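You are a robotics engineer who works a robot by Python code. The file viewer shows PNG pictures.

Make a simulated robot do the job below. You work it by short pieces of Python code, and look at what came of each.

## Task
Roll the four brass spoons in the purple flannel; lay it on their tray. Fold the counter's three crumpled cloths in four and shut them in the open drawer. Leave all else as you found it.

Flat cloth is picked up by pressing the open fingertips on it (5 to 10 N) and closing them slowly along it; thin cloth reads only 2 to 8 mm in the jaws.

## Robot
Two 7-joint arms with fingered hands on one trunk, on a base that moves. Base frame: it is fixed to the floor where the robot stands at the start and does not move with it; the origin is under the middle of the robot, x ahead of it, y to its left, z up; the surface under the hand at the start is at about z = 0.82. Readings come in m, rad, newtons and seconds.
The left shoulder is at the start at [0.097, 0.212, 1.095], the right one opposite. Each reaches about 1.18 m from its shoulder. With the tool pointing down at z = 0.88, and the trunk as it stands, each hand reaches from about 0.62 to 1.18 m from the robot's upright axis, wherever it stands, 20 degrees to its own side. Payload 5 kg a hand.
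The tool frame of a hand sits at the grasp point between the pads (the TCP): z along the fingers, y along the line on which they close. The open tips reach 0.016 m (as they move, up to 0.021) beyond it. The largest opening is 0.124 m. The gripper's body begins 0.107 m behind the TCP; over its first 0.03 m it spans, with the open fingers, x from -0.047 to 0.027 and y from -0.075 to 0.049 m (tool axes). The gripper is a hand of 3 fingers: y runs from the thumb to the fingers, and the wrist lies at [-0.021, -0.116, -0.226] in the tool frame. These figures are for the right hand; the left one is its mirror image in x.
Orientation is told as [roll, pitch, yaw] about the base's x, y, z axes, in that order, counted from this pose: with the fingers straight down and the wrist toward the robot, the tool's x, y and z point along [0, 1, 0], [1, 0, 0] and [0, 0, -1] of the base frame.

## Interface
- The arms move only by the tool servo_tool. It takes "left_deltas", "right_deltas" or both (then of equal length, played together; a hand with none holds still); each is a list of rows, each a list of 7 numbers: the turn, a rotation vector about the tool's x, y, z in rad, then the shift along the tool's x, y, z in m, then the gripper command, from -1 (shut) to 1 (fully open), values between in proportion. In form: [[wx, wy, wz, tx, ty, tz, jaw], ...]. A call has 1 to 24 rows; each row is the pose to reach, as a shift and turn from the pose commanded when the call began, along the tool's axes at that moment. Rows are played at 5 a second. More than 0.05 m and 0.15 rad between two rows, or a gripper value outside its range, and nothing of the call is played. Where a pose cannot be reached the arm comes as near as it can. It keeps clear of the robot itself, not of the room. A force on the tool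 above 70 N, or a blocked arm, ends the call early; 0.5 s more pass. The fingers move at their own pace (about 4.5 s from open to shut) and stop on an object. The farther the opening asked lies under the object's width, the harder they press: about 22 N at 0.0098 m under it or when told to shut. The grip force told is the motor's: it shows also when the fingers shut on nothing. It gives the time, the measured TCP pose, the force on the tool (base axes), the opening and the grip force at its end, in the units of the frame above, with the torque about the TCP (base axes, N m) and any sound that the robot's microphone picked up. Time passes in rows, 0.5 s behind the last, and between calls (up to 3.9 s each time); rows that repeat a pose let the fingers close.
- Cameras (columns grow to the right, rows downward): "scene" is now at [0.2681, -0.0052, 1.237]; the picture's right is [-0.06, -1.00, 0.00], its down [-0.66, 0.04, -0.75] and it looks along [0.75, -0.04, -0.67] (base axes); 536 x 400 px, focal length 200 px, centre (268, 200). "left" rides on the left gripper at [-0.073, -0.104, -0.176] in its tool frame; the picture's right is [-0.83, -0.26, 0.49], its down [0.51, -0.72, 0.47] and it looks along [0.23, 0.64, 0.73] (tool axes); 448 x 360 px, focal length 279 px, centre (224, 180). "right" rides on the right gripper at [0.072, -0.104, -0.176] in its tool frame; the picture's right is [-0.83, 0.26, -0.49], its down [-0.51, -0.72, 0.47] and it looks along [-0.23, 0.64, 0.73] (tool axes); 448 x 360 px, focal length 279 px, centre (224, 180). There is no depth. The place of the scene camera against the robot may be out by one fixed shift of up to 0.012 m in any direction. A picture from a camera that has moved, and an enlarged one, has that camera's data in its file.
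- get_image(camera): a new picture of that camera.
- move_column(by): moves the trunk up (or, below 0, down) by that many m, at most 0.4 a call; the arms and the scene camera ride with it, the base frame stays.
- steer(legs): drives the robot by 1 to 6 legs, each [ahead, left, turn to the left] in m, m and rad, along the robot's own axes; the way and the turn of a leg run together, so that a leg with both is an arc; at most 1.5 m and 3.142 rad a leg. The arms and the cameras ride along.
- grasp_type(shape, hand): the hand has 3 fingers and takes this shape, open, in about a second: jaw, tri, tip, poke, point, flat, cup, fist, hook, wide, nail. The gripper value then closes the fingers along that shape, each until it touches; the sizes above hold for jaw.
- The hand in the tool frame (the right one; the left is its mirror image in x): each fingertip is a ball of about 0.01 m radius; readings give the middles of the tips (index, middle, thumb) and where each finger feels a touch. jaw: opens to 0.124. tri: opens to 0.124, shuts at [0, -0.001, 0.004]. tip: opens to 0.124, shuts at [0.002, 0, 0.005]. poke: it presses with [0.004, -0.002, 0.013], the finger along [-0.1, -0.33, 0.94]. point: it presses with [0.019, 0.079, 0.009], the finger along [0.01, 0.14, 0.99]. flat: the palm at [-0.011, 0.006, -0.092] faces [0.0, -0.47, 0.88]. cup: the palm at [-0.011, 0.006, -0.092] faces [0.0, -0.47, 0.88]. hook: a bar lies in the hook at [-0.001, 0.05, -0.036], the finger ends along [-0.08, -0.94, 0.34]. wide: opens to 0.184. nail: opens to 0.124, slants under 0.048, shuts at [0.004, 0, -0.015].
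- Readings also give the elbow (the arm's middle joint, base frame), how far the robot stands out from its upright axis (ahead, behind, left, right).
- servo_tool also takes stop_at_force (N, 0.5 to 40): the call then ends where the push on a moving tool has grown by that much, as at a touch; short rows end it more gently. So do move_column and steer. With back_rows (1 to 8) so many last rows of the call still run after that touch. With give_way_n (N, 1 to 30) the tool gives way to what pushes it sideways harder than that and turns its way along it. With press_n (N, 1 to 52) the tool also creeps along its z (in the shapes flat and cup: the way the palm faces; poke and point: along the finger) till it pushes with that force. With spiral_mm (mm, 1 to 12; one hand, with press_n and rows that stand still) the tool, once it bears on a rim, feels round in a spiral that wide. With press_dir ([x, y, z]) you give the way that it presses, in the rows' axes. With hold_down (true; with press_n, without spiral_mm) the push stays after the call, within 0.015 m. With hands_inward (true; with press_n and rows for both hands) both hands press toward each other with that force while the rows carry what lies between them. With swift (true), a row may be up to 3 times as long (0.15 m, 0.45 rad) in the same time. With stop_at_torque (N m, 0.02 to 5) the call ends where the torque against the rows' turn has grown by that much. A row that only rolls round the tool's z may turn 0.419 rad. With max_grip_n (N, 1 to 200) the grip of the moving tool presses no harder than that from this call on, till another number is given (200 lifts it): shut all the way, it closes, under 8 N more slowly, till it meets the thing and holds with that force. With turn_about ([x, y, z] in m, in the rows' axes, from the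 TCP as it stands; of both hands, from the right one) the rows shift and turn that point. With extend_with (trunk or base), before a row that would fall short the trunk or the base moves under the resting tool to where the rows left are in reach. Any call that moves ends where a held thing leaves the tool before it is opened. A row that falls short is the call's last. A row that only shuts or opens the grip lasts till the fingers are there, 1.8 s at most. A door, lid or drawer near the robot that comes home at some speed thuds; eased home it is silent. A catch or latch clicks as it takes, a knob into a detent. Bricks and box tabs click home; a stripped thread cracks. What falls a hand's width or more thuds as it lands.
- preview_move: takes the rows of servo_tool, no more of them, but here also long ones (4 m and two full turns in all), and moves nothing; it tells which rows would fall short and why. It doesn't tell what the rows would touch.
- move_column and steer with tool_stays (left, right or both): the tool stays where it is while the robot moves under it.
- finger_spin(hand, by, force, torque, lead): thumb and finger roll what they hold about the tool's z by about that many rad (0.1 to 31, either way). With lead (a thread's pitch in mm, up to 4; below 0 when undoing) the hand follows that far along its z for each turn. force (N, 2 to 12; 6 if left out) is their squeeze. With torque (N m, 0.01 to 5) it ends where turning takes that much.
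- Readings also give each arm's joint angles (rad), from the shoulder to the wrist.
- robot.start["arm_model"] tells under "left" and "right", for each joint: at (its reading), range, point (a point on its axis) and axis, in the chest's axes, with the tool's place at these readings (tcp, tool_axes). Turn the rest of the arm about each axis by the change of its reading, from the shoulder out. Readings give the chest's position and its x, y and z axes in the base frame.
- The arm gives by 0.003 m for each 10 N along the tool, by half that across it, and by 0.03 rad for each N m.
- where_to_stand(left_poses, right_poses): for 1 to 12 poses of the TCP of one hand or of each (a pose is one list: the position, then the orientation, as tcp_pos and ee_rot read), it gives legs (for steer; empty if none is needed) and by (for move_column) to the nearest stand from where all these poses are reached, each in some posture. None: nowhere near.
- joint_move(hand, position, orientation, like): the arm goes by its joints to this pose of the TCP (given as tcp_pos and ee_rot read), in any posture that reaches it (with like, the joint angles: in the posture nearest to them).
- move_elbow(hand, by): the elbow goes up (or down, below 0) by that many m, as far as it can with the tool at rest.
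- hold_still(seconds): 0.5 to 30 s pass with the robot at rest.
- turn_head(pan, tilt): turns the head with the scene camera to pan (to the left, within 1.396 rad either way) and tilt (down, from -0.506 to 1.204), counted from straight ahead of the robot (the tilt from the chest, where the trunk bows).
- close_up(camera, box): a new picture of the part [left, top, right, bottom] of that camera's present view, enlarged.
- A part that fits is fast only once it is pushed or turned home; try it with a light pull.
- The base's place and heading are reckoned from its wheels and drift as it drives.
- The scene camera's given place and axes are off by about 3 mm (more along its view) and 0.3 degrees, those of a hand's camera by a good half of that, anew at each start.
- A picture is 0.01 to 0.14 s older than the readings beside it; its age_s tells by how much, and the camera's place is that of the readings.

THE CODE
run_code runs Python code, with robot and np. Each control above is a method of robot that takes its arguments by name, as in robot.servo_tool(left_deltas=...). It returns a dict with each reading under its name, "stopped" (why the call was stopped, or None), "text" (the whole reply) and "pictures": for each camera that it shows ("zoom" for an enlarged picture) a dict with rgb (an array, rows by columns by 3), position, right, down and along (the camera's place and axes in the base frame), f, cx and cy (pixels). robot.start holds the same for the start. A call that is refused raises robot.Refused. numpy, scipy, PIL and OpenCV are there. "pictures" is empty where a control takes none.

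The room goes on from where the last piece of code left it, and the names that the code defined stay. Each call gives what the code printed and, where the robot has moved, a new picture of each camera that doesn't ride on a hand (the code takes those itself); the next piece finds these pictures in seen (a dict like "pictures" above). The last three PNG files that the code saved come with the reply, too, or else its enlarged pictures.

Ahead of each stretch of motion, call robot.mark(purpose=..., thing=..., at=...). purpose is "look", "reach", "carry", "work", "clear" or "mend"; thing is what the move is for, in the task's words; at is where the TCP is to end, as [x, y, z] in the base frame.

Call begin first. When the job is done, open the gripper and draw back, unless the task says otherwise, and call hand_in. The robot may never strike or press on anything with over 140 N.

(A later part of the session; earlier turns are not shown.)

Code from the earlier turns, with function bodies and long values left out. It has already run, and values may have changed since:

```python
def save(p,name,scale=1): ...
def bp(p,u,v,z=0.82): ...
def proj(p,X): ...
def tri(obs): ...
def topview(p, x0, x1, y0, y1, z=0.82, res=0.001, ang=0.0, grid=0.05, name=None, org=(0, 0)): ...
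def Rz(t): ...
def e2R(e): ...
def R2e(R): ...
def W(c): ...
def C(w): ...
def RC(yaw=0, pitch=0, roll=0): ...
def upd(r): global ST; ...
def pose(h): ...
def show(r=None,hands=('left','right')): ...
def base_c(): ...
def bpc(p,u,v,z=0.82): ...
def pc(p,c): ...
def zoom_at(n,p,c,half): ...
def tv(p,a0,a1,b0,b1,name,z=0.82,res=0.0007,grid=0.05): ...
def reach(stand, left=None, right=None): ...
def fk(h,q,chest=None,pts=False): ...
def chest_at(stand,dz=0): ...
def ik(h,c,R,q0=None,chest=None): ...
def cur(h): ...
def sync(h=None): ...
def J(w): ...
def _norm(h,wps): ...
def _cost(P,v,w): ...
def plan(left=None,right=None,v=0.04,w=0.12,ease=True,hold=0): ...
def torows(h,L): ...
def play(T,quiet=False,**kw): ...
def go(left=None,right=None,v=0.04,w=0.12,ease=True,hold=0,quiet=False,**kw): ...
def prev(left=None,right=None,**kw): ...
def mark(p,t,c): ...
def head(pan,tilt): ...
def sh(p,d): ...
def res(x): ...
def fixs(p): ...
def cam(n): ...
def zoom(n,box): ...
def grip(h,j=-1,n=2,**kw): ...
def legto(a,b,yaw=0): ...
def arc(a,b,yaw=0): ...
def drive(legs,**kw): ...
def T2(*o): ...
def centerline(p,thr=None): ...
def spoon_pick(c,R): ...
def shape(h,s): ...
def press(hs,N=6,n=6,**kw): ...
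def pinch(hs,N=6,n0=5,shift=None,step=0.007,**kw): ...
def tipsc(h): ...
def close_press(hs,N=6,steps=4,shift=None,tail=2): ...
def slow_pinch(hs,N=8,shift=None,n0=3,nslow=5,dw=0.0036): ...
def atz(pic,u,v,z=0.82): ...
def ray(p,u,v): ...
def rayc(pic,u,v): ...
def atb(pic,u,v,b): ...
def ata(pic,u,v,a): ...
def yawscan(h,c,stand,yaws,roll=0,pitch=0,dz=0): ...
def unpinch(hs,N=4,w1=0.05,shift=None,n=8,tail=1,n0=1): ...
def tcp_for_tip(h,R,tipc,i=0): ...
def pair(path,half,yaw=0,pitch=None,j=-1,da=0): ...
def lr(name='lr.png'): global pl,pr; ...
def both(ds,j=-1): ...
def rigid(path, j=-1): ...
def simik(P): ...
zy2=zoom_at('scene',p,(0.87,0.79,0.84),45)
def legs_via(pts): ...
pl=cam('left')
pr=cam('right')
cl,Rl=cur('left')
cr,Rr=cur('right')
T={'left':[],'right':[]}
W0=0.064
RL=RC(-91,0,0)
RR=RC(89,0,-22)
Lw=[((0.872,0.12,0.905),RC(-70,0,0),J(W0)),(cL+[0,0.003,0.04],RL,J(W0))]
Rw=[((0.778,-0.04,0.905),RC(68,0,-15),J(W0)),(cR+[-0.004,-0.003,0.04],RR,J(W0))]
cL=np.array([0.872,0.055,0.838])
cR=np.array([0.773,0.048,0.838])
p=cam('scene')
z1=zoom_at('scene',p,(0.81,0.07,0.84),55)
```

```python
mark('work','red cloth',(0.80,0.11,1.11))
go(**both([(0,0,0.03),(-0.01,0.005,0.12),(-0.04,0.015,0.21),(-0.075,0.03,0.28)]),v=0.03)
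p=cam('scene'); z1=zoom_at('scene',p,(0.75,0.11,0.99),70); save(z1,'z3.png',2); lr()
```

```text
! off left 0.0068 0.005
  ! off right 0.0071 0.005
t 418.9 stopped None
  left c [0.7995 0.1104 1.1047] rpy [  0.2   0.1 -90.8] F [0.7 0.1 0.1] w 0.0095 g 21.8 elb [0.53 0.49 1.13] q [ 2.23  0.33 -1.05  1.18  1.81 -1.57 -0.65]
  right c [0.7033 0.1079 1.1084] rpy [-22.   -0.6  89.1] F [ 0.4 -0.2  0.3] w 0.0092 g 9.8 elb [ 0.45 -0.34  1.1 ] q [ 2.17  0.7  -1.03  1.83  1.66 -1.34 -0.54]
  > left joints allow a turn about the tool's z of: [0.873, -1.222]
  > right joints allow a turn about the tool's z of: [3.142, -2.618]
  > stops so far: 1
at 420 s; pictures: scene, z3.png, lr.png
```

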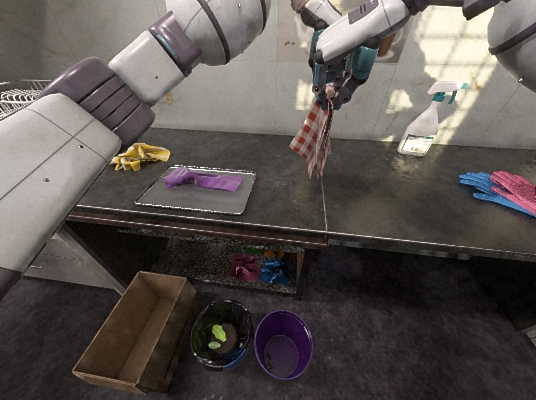

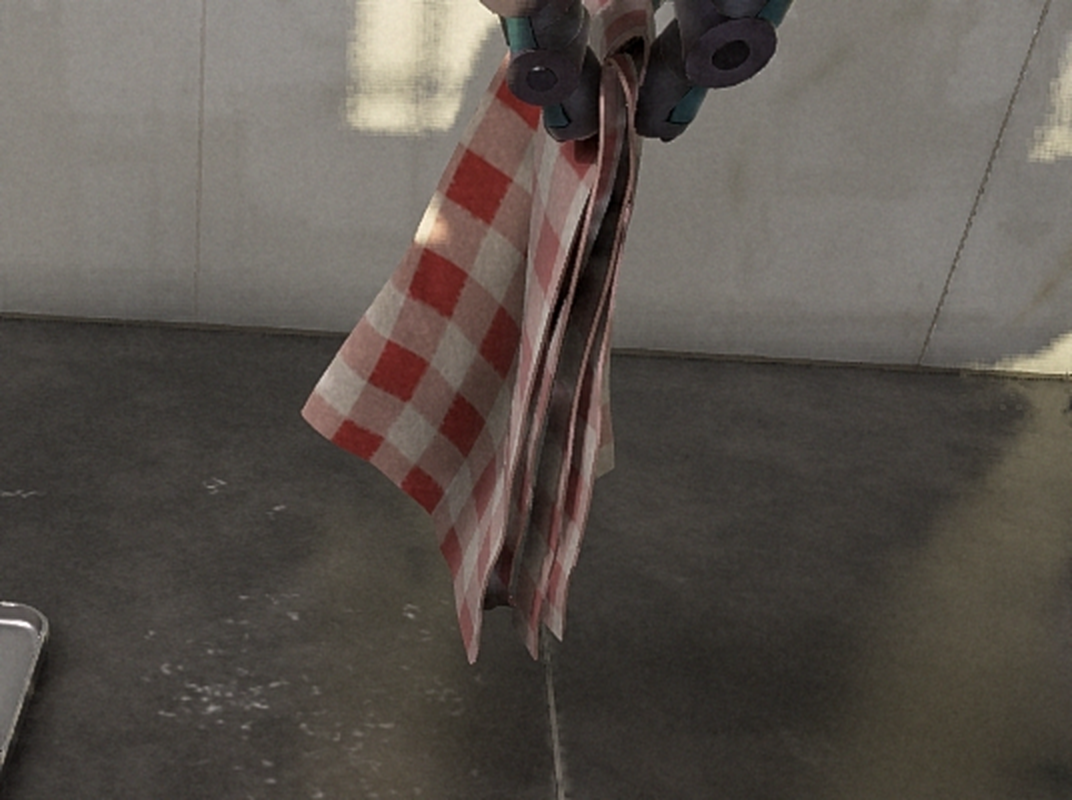

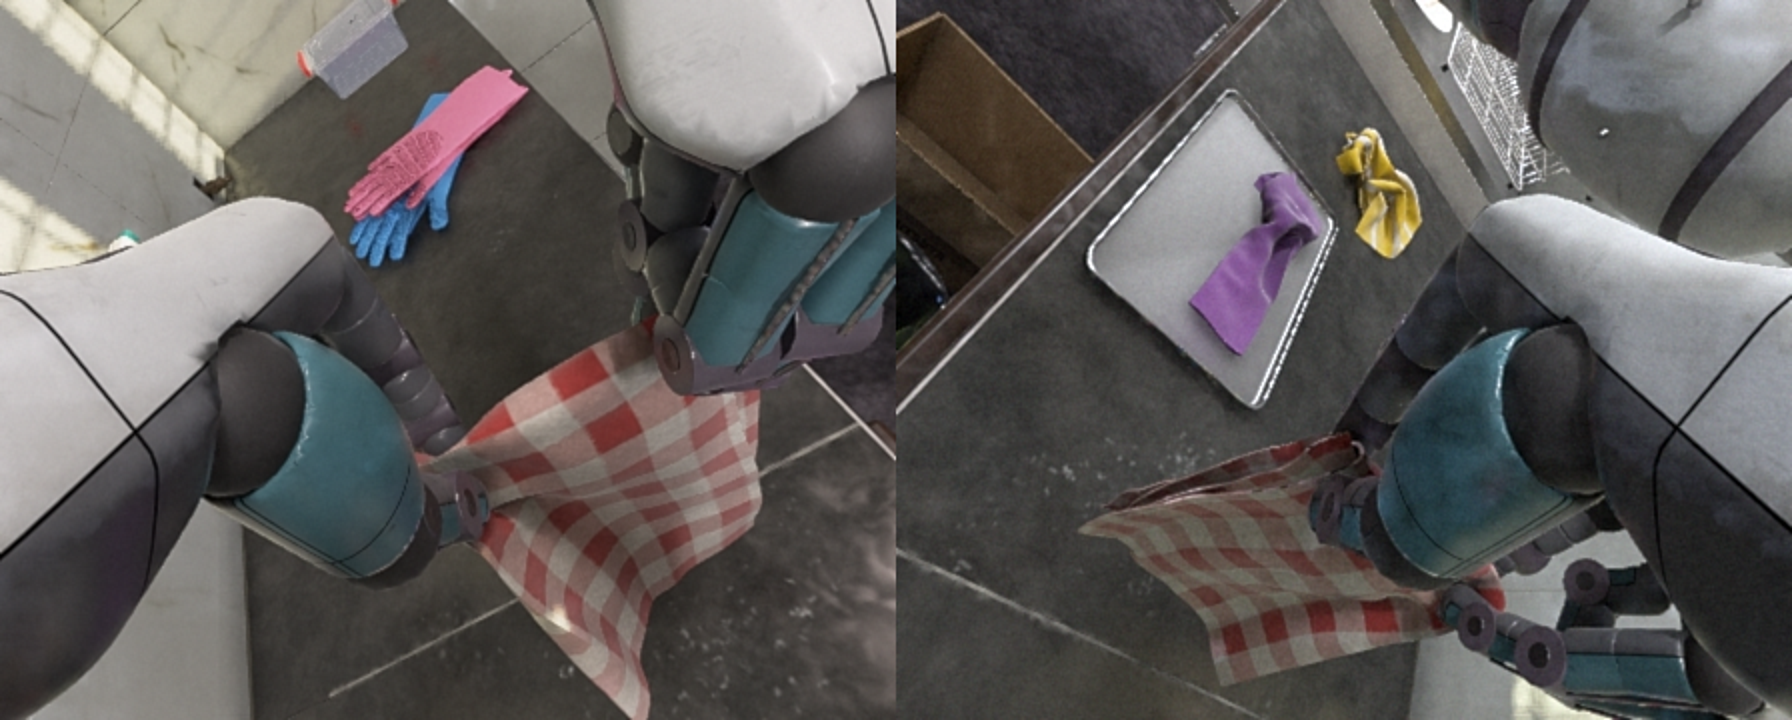

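```python
mark('carry','red cloth',(0.3,1.4,1.1))
r=drive(legs_via([(-0.19,0.70,62)]))
p=cam('scene'); zD=zoom_at('scene',p,(0.36,1.35,0.68),125); save(zD,'zD.png',2); lr()
tv(zD,0.05,0.7,1.0,1.7,'tv.png',z=0.627,res=0.0008)
```

```text
t 425.9 stopped None
  left c [0.2526 1.4111 1.105 ] rpy [  0.1   0.1 -29.6] F [-0.   0.3  0.1] w 0.0094 g 22.5 elb [-0.21  1.36  1.12] q [ 2.23  0.33 -1.05  1.18  1.81 -1.57 -0.65]
  right c [0.2093 1.3252 1.1081] rpy [-22.1  -0.2 150.4] F [0.4 0.4 0.1] w 0.009 g 9.5 elb [0.48 0.89 1.1 ] q [ 2.17  0.7  -1.03  1.83  1.66 -1.35 -0.54]
  > stops so far: 1
  > cut short: leg 1
base [-0.1923  0.7046  1.0586]
at 427 s; pictures: scene, zD.png, lr.png, tv.png
```

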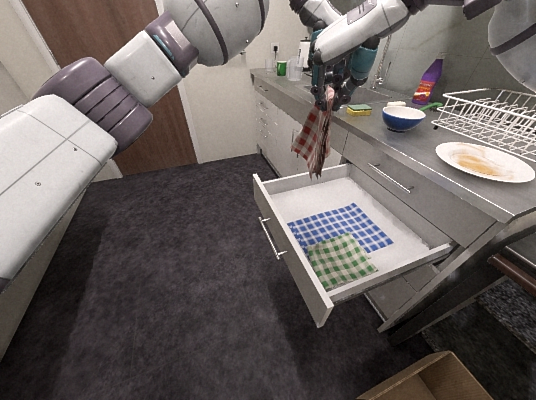

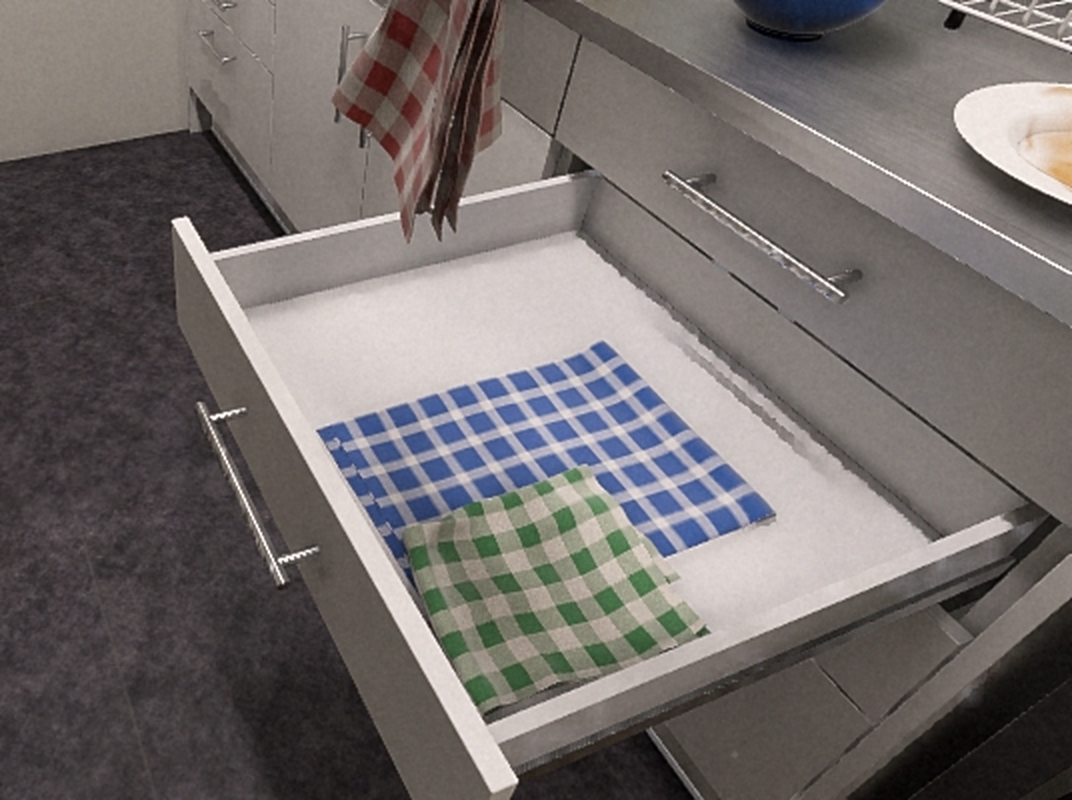

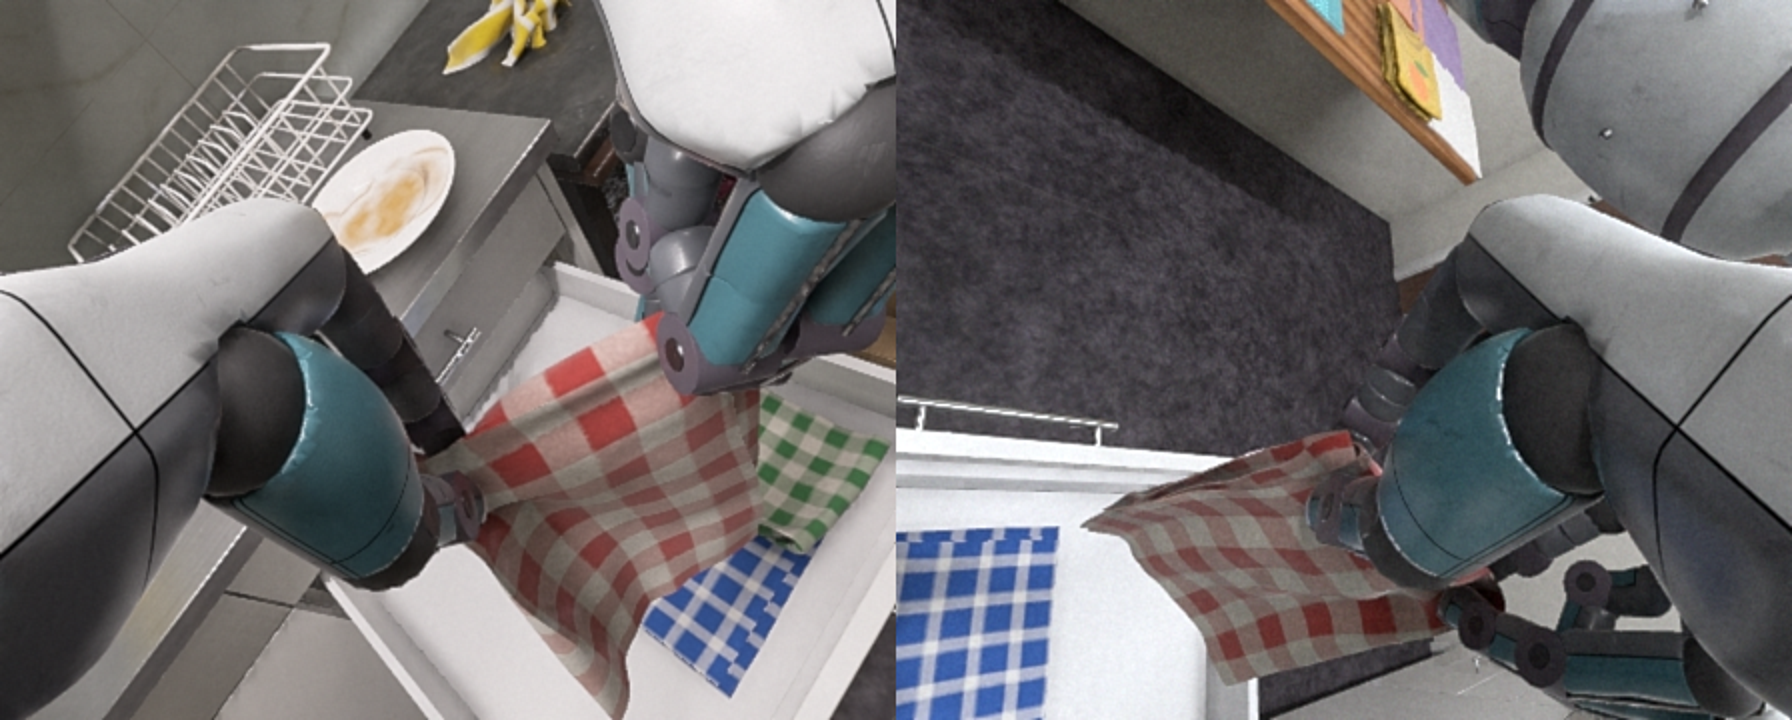

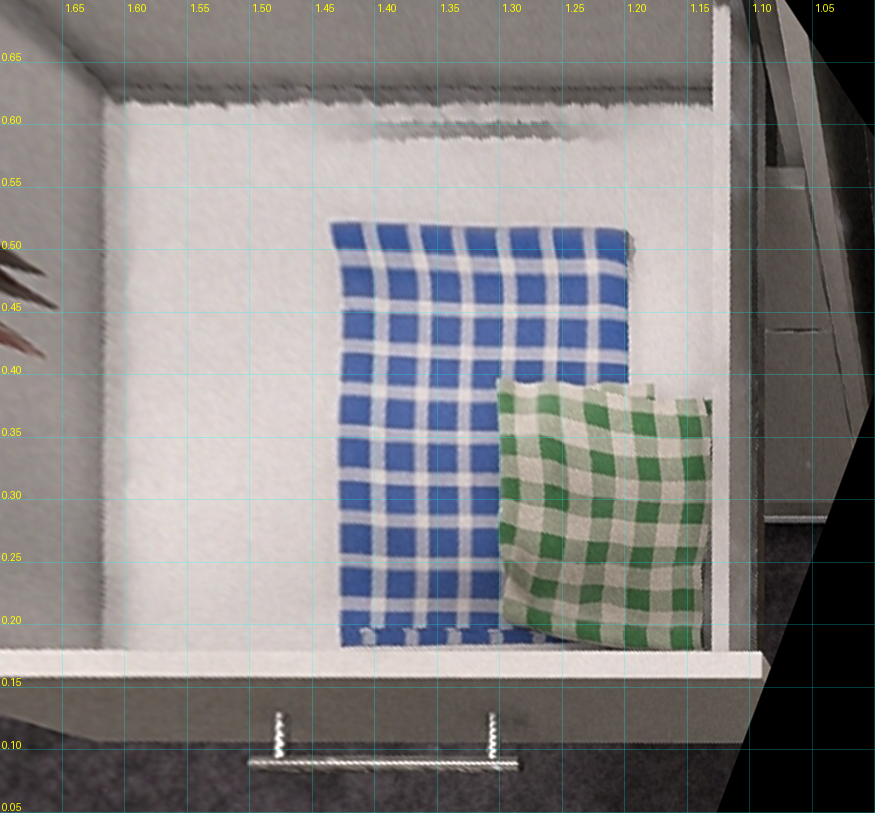

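```python
path=[(0.36,1.38,1.04,73,0),(0.465,1.392,0.93,86,0),(0.48,1.394,0.86,88,0),(0.445,1.394,0.825,88,0),(0.385,1.394,0.795,88,2),(0.30,1.392,0.71,88,9),(0.228,1.39,0.654,88,15)]
P=rigid(path); simik(P); prev(**P)
```

```text
left [0.374 1.426 1.038] e0.000 elb [-0.11  1.32  1.12] wr [0.27 1.48 1.26] zdir [-0.  0. -1.]
left [0.468 1.44  0.928] e0.000 elb [-0.03  1.27  1.09] wr [0.36 1.47 1.15] zdir [-0.  0. -1.]
left [0.482 1.442 0.858] e0.000 elb [-0.02  1.26  1.06] wr [0.37 1.47 1.08] zdir [-0.  0. -1.]
left [0.447 1.442 0.823] e0.000 elb [-0.07  1.29  1.02] wr [0.33 1.47 1.05] zdir [-0.  0. -1.]
left [0.387 1.442 0.793] e0.000 elb [-0.14  1.32  1.  ] wr [0.28 1.47 1.02] zdir [-0.04  0.   -1.  ]
left [0.301 1.44  0.708] e0.000 elb [-0.2   1.34  0.96] wr [0.22 1.47 0.95] zdir [-0.16  0.01 -0.99]
left [0.229 1.438 0.653] e0.000 elb [-0.24  1.34  0.94] wr [0.18 1.47 0.9 ] zdir [-0.26  0.01 -0.97]
right [0.346 1.334 1.042] e0.000 elb [0.5  0.84 1.05] wr [0.43 1.23 1.26] zdir [ 0.12  0.36 -0.93]
right [0.462 1.344 0.932] e0.000 elb [0.49 0.85 1.01] wr [0.57 1.27 1.15] zdir [ 0.04  0.37 -0.93]
right [0.478 1.346 0.862] e0.000 elb [0.48 0.85 0.99] wr [0.59 1.27 1.08] zdir [ 0.03  0.38 -0.93]
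right [0.443 1.346 0.827] e0.000 elb [0.48 0.84 0.97] wr [0.55 1.27 1.04] zdir [ 0.03  0.38 -0.93]
right [0.383 1.346 0.797] e0.000 elb [0.48 0.83 0.94] wr [0.5  1.27 1.01] zdir [-0.    0.38 -0.93]
right [0.299 1.344 0.712] e0.000 elb [0.45 0.83 0.89] wr [0.44 1.27 0.91] zdir [-0.12  0.38 -0.92]
right [0.227 1.342 0.655] e0.000 elb [0.43 0.82 0.85] wr [0.39 1.27 0.84] zdir [-0.21  0.38 -0.9 ]
19 rows: every row is in reach
left fingertips at the last pose, as now bent (base frame): [[0.684, 1.283, 0.646], [0.697, 1.295, 0.722], [0.668, 1.294, 0.653]]
right fingertips at the last pose, as now bent (base frame): [[0.633, 1.2, 0.653], [0.657, 1.176, 0.723], [0.654, 1.195, 0.65]]
at 431 s; pictures: scene
```

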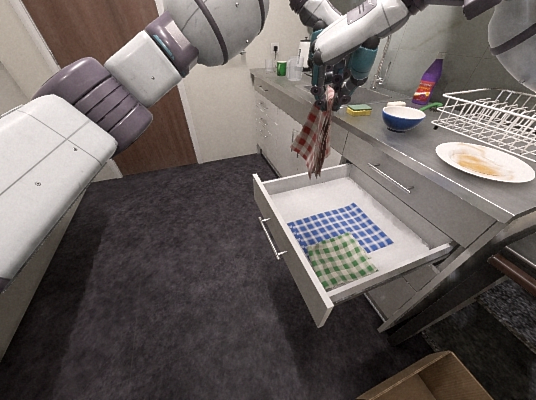

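```python
mark('carry','red cloth',(0.229,1.438,0.653))
r=go(**rigid(path[:3]),v=0.035)
p=cam('scene'); save(zoom_at('scene',p,(0.42,1.38,0.76),120),'z0.png',2)
if not r['stopped']:
    go(**rigid(path[3:]),v=0.022)
p=cam('scene'); save(zoom_at('scene',p,(0.32,1.36,0.66),90),'z1.png',2); lr()
```

```text
t 434.1 stopped None
  left c [0.4822 1.442  0.8586] rpy [ 0.1  0.1 -4.8] F [0.2 0.8 0.3] w 0.0094 g 22.4 elb [-0.02  1.27  1.07] q [ 2.14 -0.1  -1.42  0.56  1.74 -1.05 -0.58]
  right c [0.4776 1.3452 0.8617] rpy [-22.   -0.2 174.8] F [ 0.3  0.  -0.2] w 0.0044 g 10.1 elb [0.48 0.85 0.99] q [ 1.86  0.75 -0.99  1.21  1.89 -1.49 -1.72]
  > left joints allow a turn about the tool's z of: [0.175, -1.222]
  > right joints allow a turn about the tool's z of: [4.189, -1.571]
  > stops so far: 1
t 438.5 stopped None
  left c [0.2289 1.4383 0.6527] rpy [-0.4 15.1 -4.1] F [0.6 0.3 0.1] w 0.0094 g 21.8 elb [-0.24  1.36  1.  ] q [ 2.    0.4  -1.66  1.26  1.56 -0.99 -0.29]
  right c [0.2283 1.3411 0.6551] rpy [-21.6 -15.  175.8] F [0.5 0.8 0. ] w 0.0037 g 9.9 elb [0.43 0.83 0.85] q [ 1.49  0.67 -1.03  1.5   1.91 -1.09 -1.64]
  > left joints allow a turn about the tool's z of: [1.222, -1.222]
  > right joints allow a turn about the tool's z of: [0.873, -2.094]
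  > stops so far: 1
at 439 s; pictures: scene, z0.png, z1.png, lr.png
```

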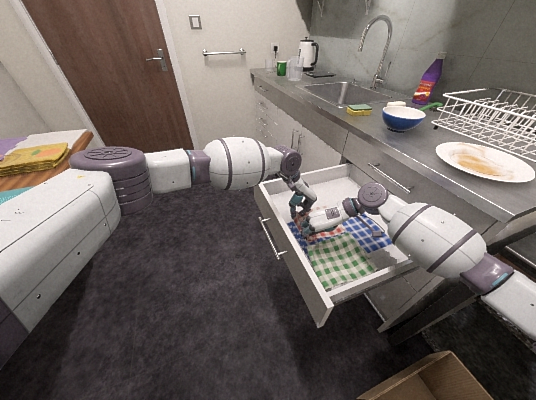

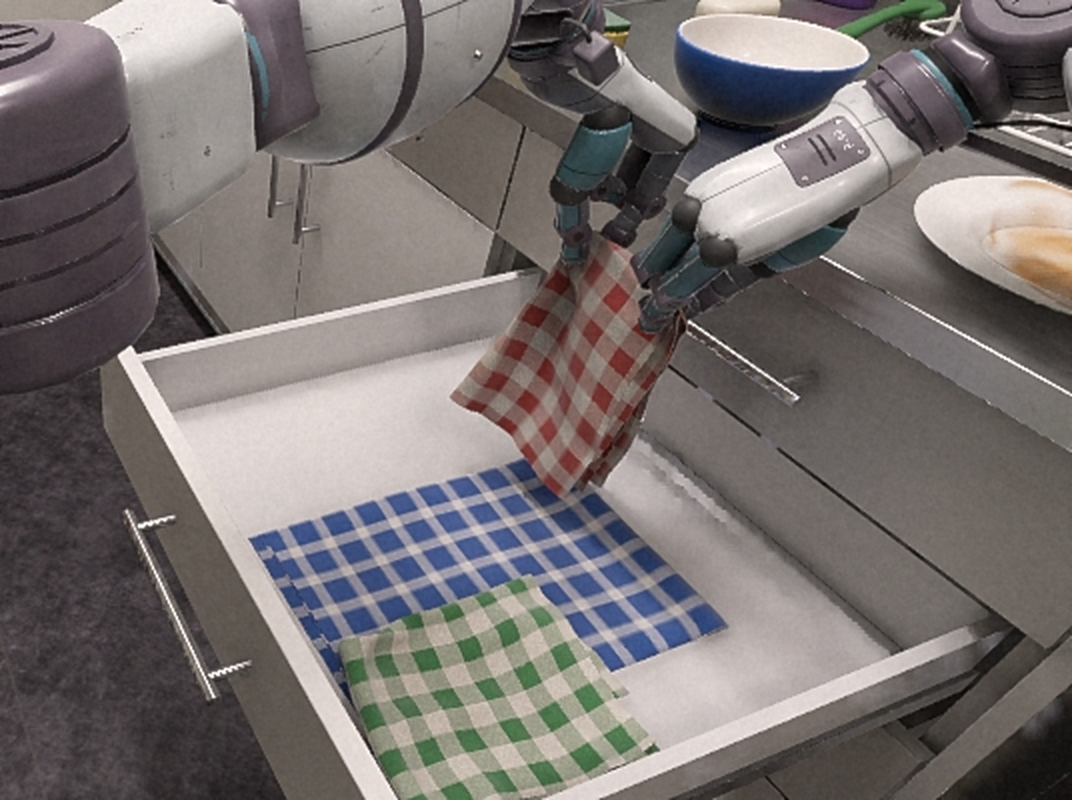

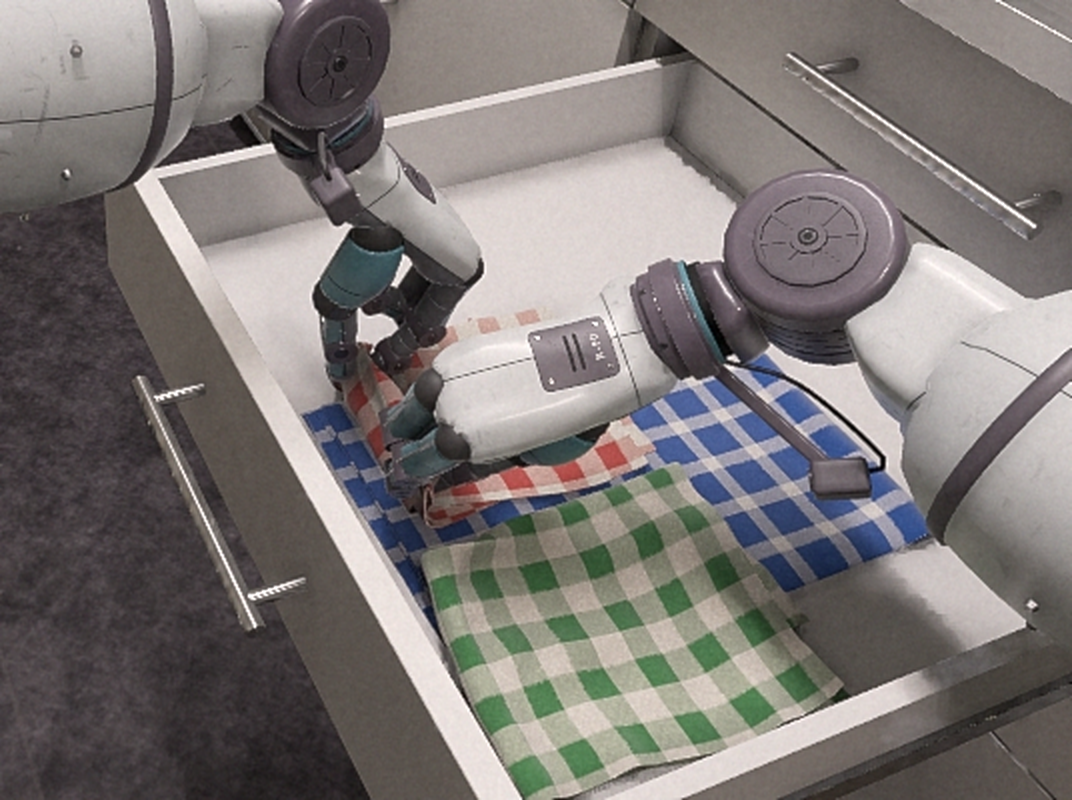

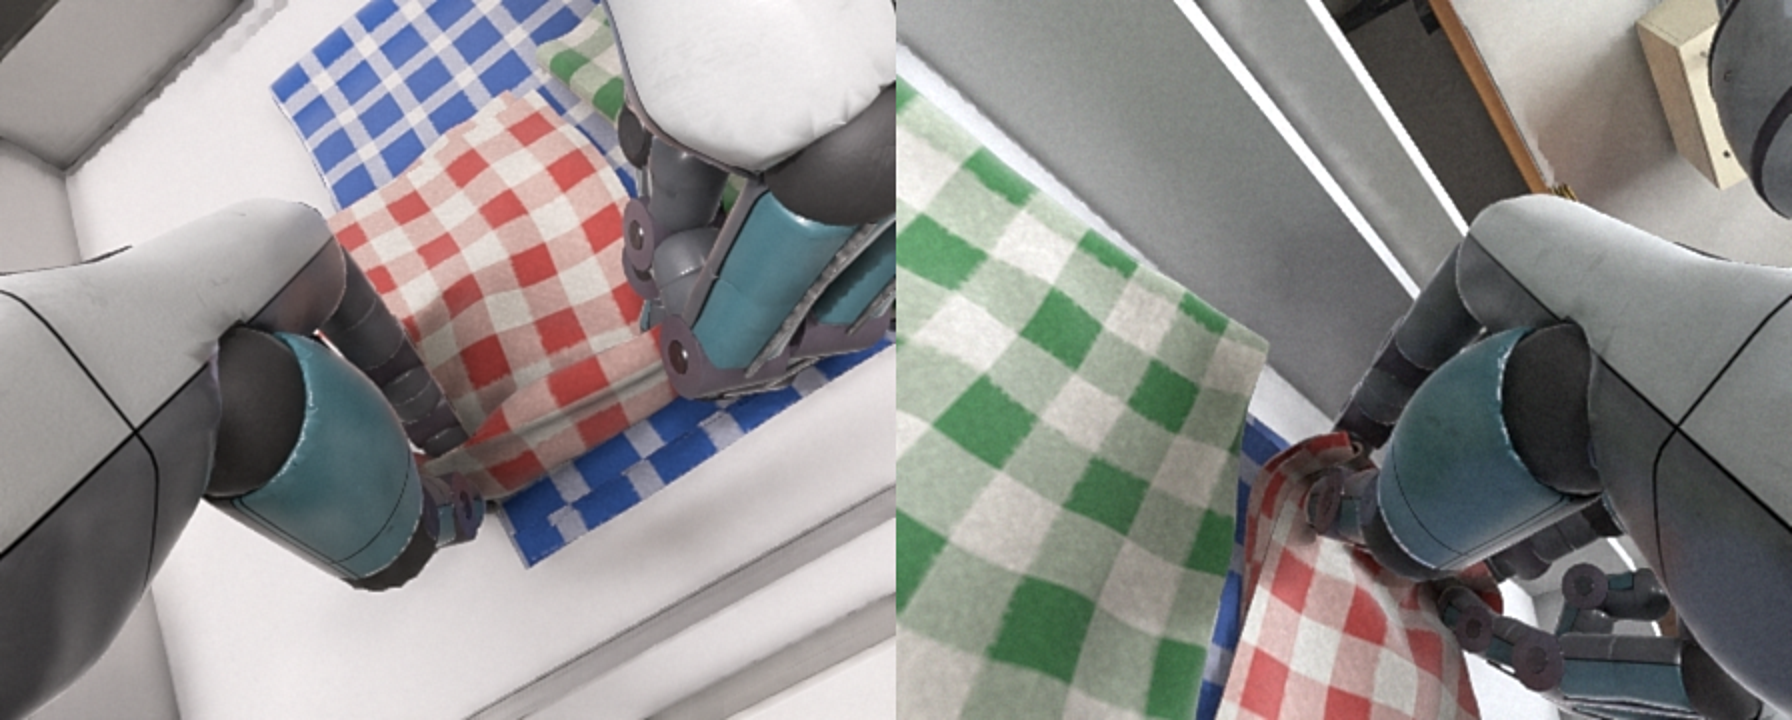

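```python
mark('clear','red cloth',(0.05,1.42,0.97))
cl,Rl=cur('left'); cr,Rr=cur('right')
T={'left':[],'right':[]}
for k in range(1,6):
    d=np.array([-0.004*k,0,0.001*k]); j=J(0.006+0.0055*k)
    T['left'].append((cl+d,Rl,j)); T['right'].append((cr+d,Rr,j))
play(T,quiet=True)
go(left=[(cl+[-0.024,0,0.04],Rl,J(0.04)),(cl+[-0.02,0.005,0.14],RC(5,8,0),J(0.04)),((0.07,1.44,0.965),RC(35,0,0),J(0.04))],
   right=[(cr+[-0.024,0,0.04],Rr,J(0.04)),(cr+[-0.01,-0.005,0.14],RC(166,-8,-17),J(0.045)),((0.30,1.18,0.98),RC(115,0,-3),J(0.05))],v=0.04)
p=cam('scene'); zD=zoom_at('scene',p,(0.30,1.33,0.64),70); save(zD,'z1.png',2); lr()
tv(zD,0.12,0.6,1.08,1.62,'tv.png',z=0.632,res=0.0006)
```

```text
t 443.9 stopped None
  left c [0.0696 1.4406 0.9642] rpy [-0.3 -0.1 34.9] F [-0.   0.7  0. ] w 0.0377 g 0.0 elb [-0.48  1.35  1.14] q [ 2.35  0.9  -1.55  1.93  1.34 -1.13  0.65]
  right c [0.3009 1.1812 0.9803] rpy [ -2.8   0.1 115.1] F [ 0.7  0.2 -0.1] w 0.0488 g 0.0 elb [0.52 0.7  1.05] q [ 1.96  1.09 -1.01  2.11  1.58 -1.28  0.04]
  > left joints allow a turn about the tool's z of: [3.316, -2.793]
  > right joints allow a turn about the tool's z of: [2.793, -3.142]
  > stops so far: 1
at 444 s; pictures: scene, z1.png, lr.png, tv.png
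```

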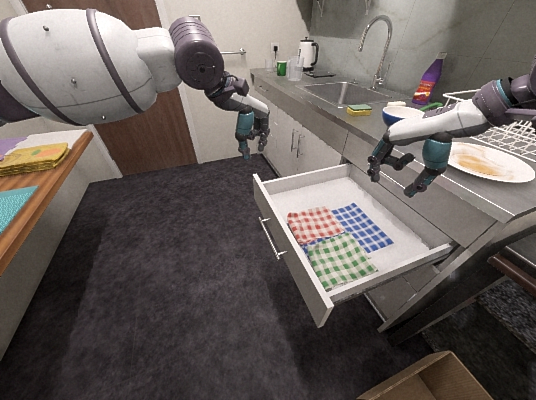

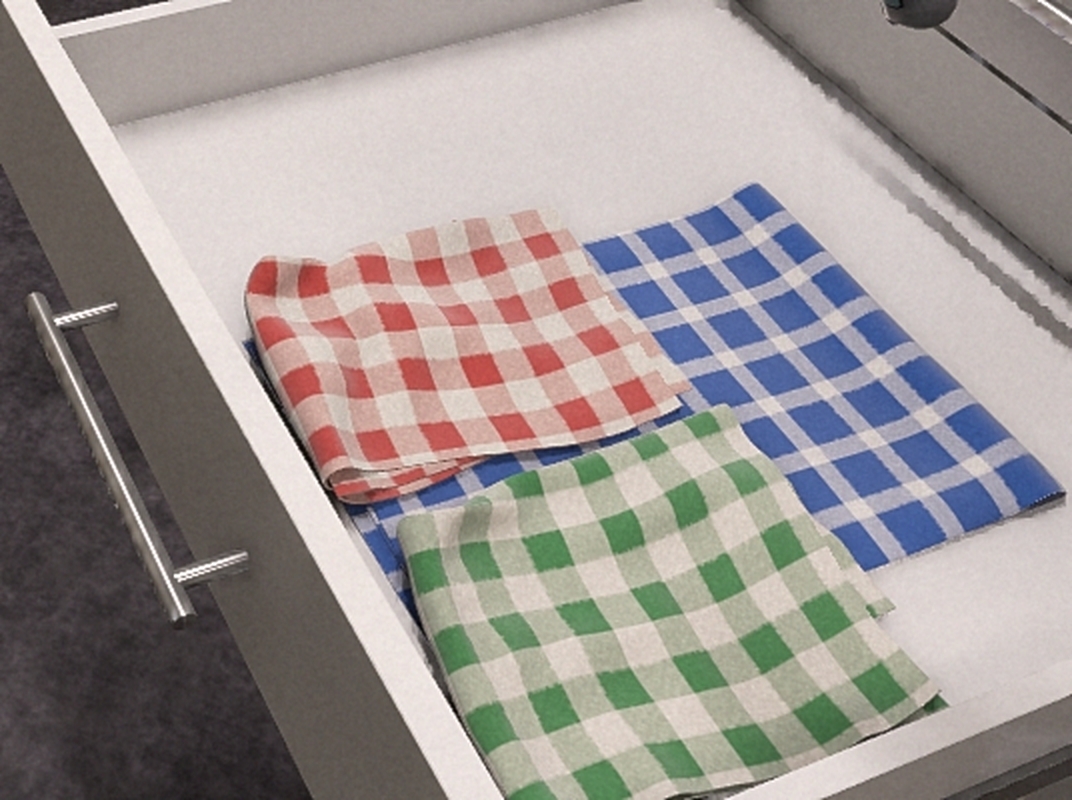

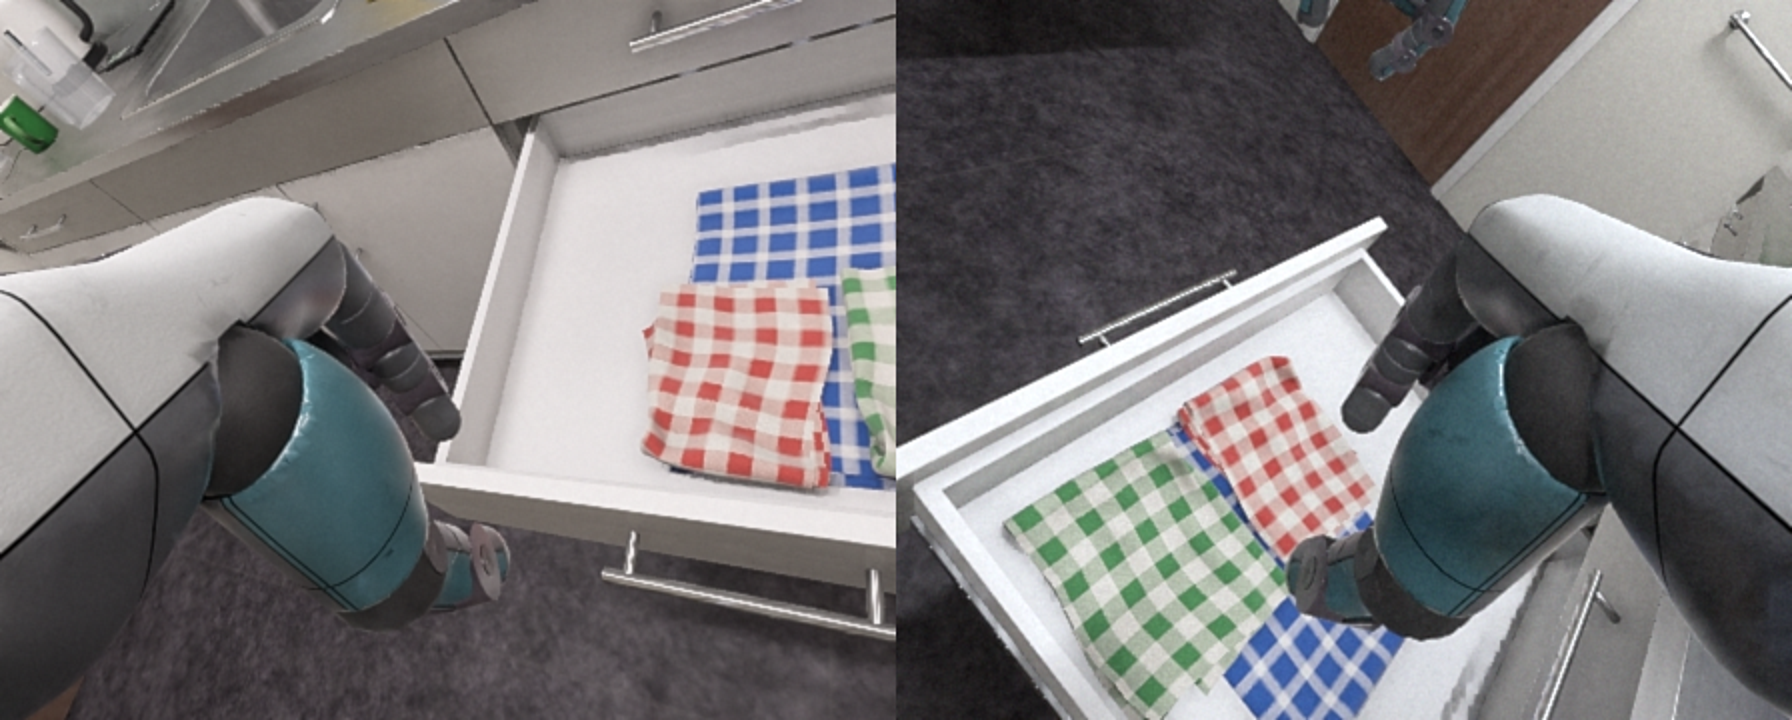

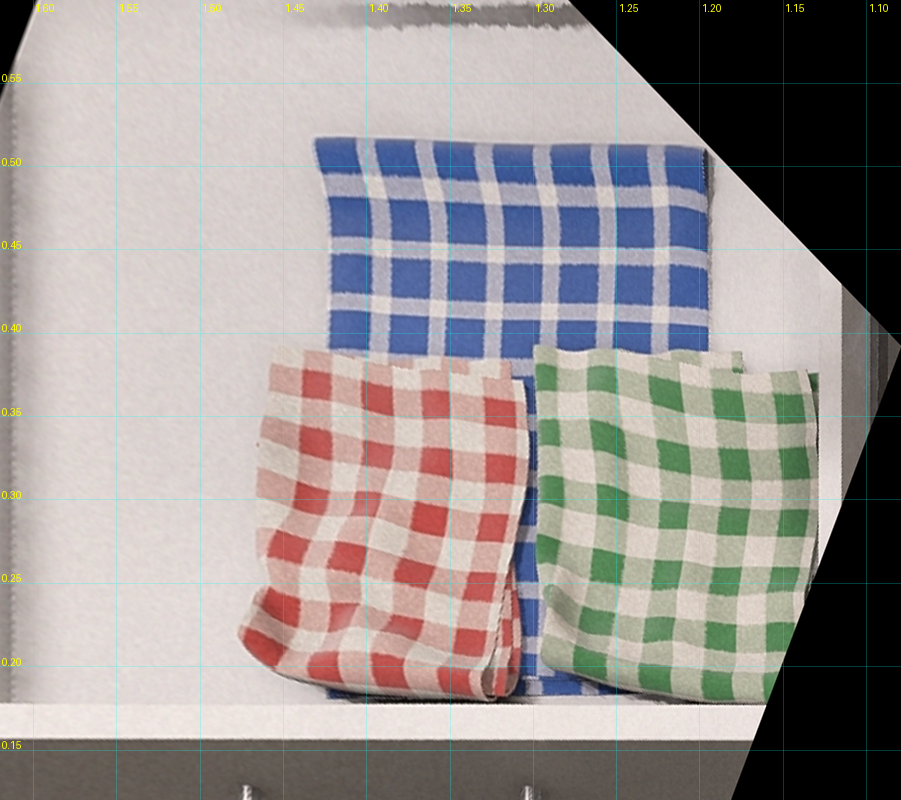

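```python
z=zoom_at('left',pl,(0.28,1.42,0.635),70); save(z,'z1.png',2)
print(atz(pl,643,328,0.626),atz(pl,662,292,0.63))
print(T2((zD,262,258),(pl,648,437)))
```

```text
[0.343 1.476 0.626] [0.385 1.46  0.63 ]
(array([0.2027, 1.4461, 0.6675]), [array([ 2.2, -0.8]), array([-0.3,  1.4])])
at 444 s; pictures: z1.png
```

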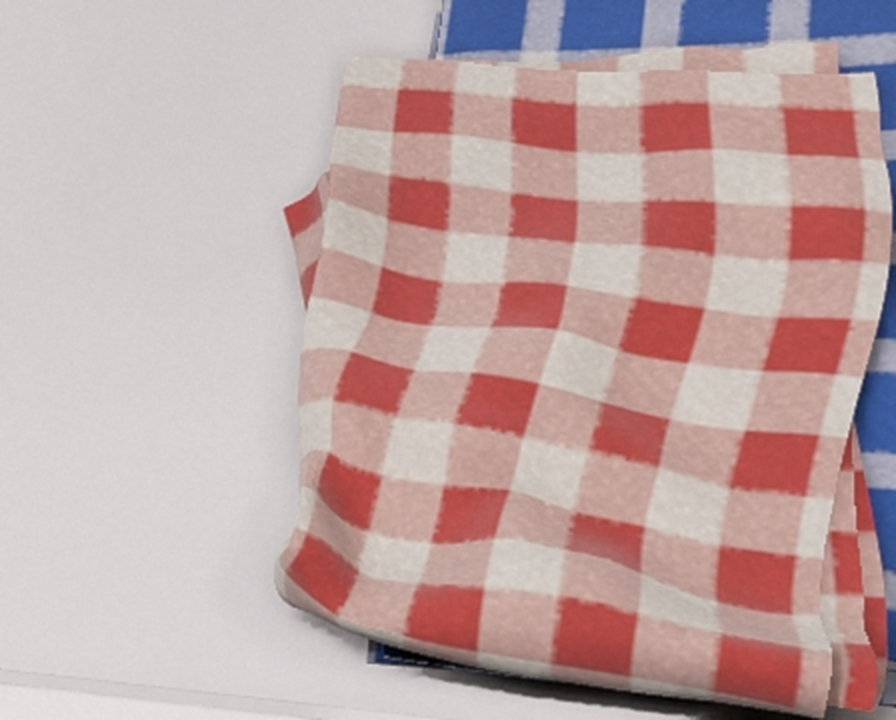

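```python
mark('reach','yellow cloth',(0.87,0.68,0.9))
r=drive(legs_via([(-0.13,0.42,32),(-0.035,0.19,0)]))
p=cam('scene'); zy=zoom_at('scene',p,(0.87,0.78,0.84),40); save(zy,'zy.png',2); lr()
```

```text
t 449.4 stopped None
  left c [0.7391 0.313  0.9642] rpy [ -0.3   0.  -26.5] F [0.7 0.1 0.3] w 0.0377 g 0.1 elb [0.39 0.75 1.14] q [ 2.35  0.9  -1.55  1.93  1.34 -1.13  0.65]
  right c [ 0.6222 -0.0138  0.9798] rpy [-2.8  0.2 53.7] F [ 0.4 -0.1  0.1] w 0.0488 g 0.1 elb [ 0.31 -0.44  1.05] q [ 1.96  1.09 -1.02  2.11  1.58 -1.28  0.03]
  > stops so far: 1
base [-0.0288  0.1852 -0.0124]
at 449 s; pictures: scene, zy.png, lr.png
```

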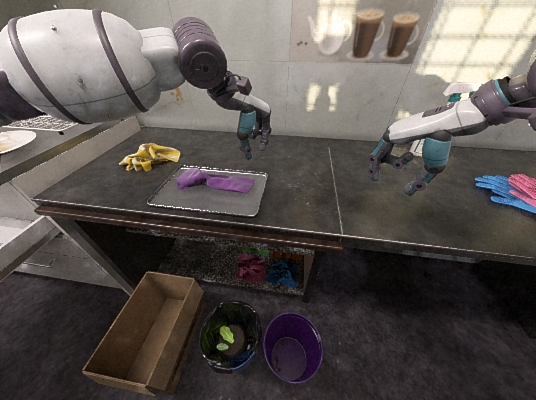

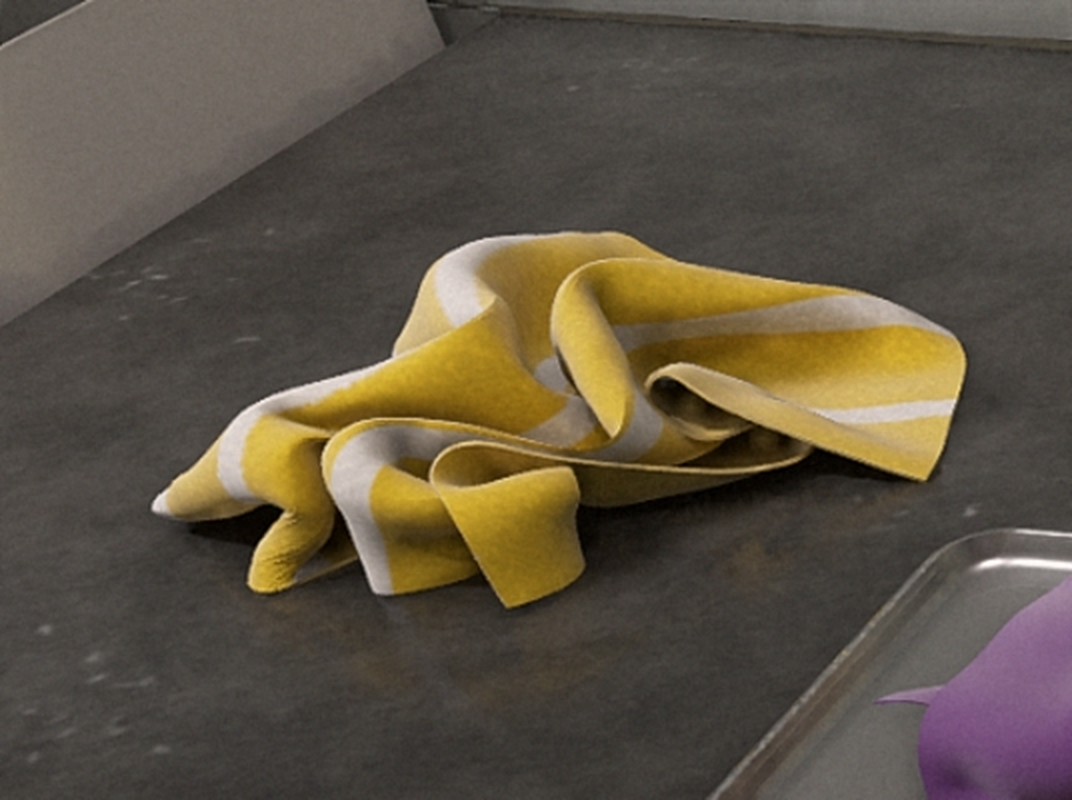

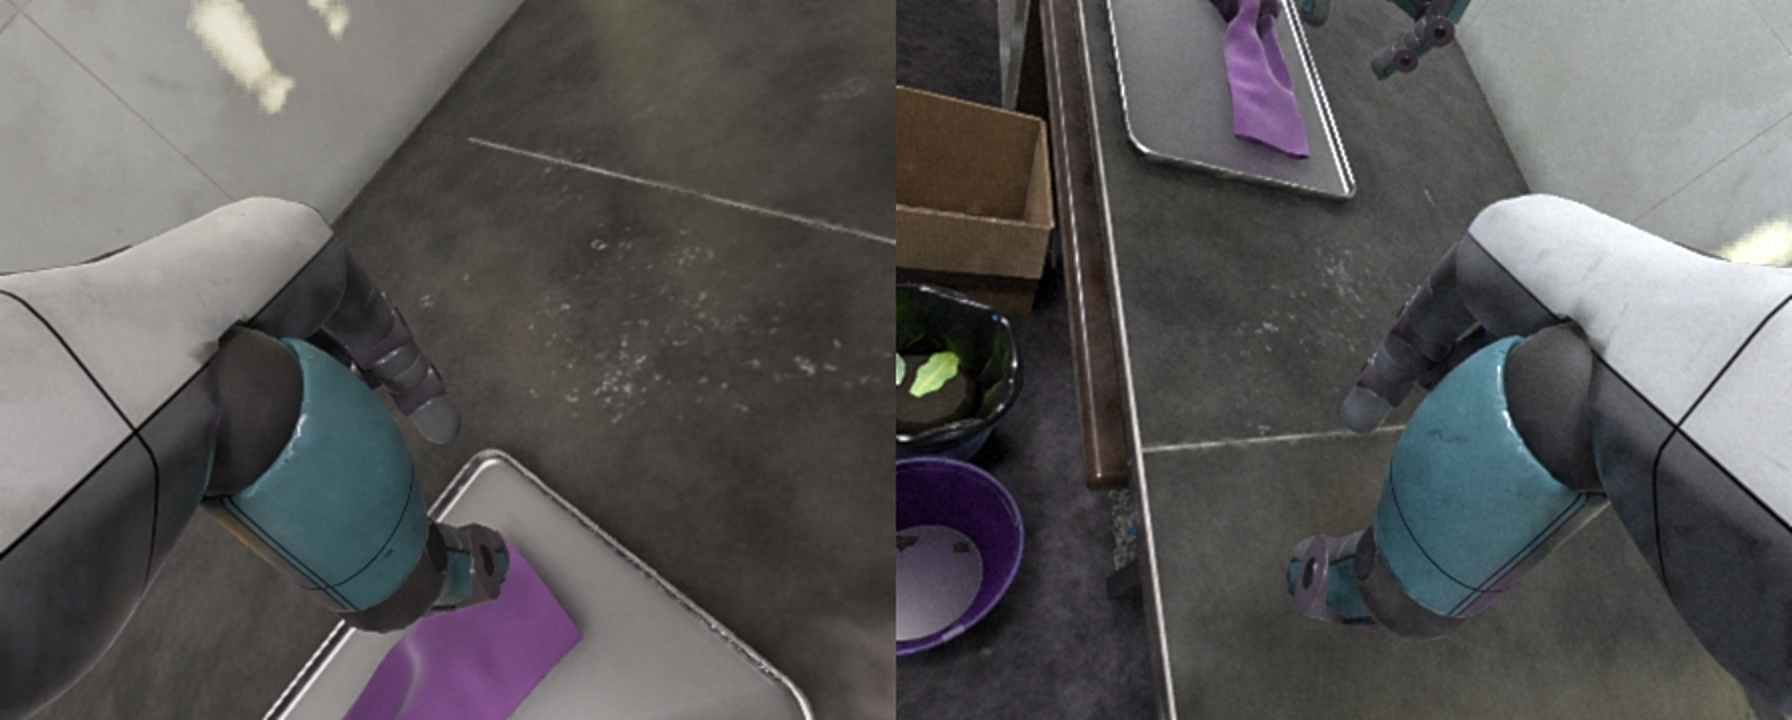

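```python
print([atz(zy,*x,0.822) for x in [(925,480),(955,405),(966,360),(940,325),(505,607),(152,508),(385,594),(830,415)]])
print(T2((zy,925,480),(zy2,993,700)),T2((zy,955,405),(zy2,988,608)),T2((zy,945,330),(zy2,930,485)),T2((zy,505,607),(zy2,497,653)))
mark('reach','yellow cloth',(0.91,0.70,0.835))
Lw=[((0.82,0.55,0.955),RC(-5),J(0.03)),((0.885,0.72,0.93),RC(8),J(0.03)),((0.90,0.72,0.90),RC(8),J(0.03))]
Rw=[((0.68,-0.15,0.98),RC(35),J(0.055)),((0.73,-0.26,0.97),RC(20),J(0.06)),((0.76,-0.32,0.96),RC(10),J(0.06))]
go(left=Lw,right=Rw,v=0.045)
lr(); p=cam('scene'); save(zoom_at('scene',p,(0.89,0.72,0.85),35),'z1.png',2); tv(pl,0.78,1.1,0.55,0.9,'tvl.png',z=0.823,res=0.0005)
```

```text
[array([0.873, 0.665, 0.822]), array([0.917, 0.677, 0.822]), array([0.945, 0.687, 0.822]), array([0.966, 0.707, 0.822]), array([0.792, 0.749, 0.822]), array([0.826, 0.884, 0.822]), array([0.793, 0.786, 0.822]), array([0.906, 0.713, 0.822])]
(array([0.8823, 0.6719, 0.8125]), [array([0.8, 5. ]), array([ 3.5, -5.2])]) (array([0.928 , 0.6851, 0.8119]), [array([0.8, 4.9]), array([ 3.4, -5.2])]) (array([0.977 , 0.713 , 0.8125]), [array([0.4, 2.4]), array([ 1.6, -2.6])]) (array([0.7964, 0.7546, 0.8136]), [array([1.2, 6.9]), array([ 4. , -6.7])])
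t 452.9 stopped None
  left c [0.9002 0.7203 0.9   ] rpy [ 0.1 -0.1  7.9] F [0.5 0.4 0.2] w 0.0325 g 0.0 elb [0.34 0.79 1.1 ] q [ 2.23  1.04 -1.56  1.26  1.32 -1.02  0.44]
  right c [ 0.7601 -0.3193  0.9603] rpy [ 0.2  0.4 10.2] F [ 0.4 -0.4  0.4] w 0.0593 g 0.0 elb [ 0.24 -0.47  1.06] q [ 1.9   1.24 -1.    1.63  1.39 -1.24  0.17]
  > left joints allow a turn about the tool's z of: [1.222, -2.094]
  > right joints allow a turn about the tool's z of: [3.142, -2.793]
  > stops so far: 1
at 453 s; pictures: scene, lr.png, z1.png, tvl.png
```

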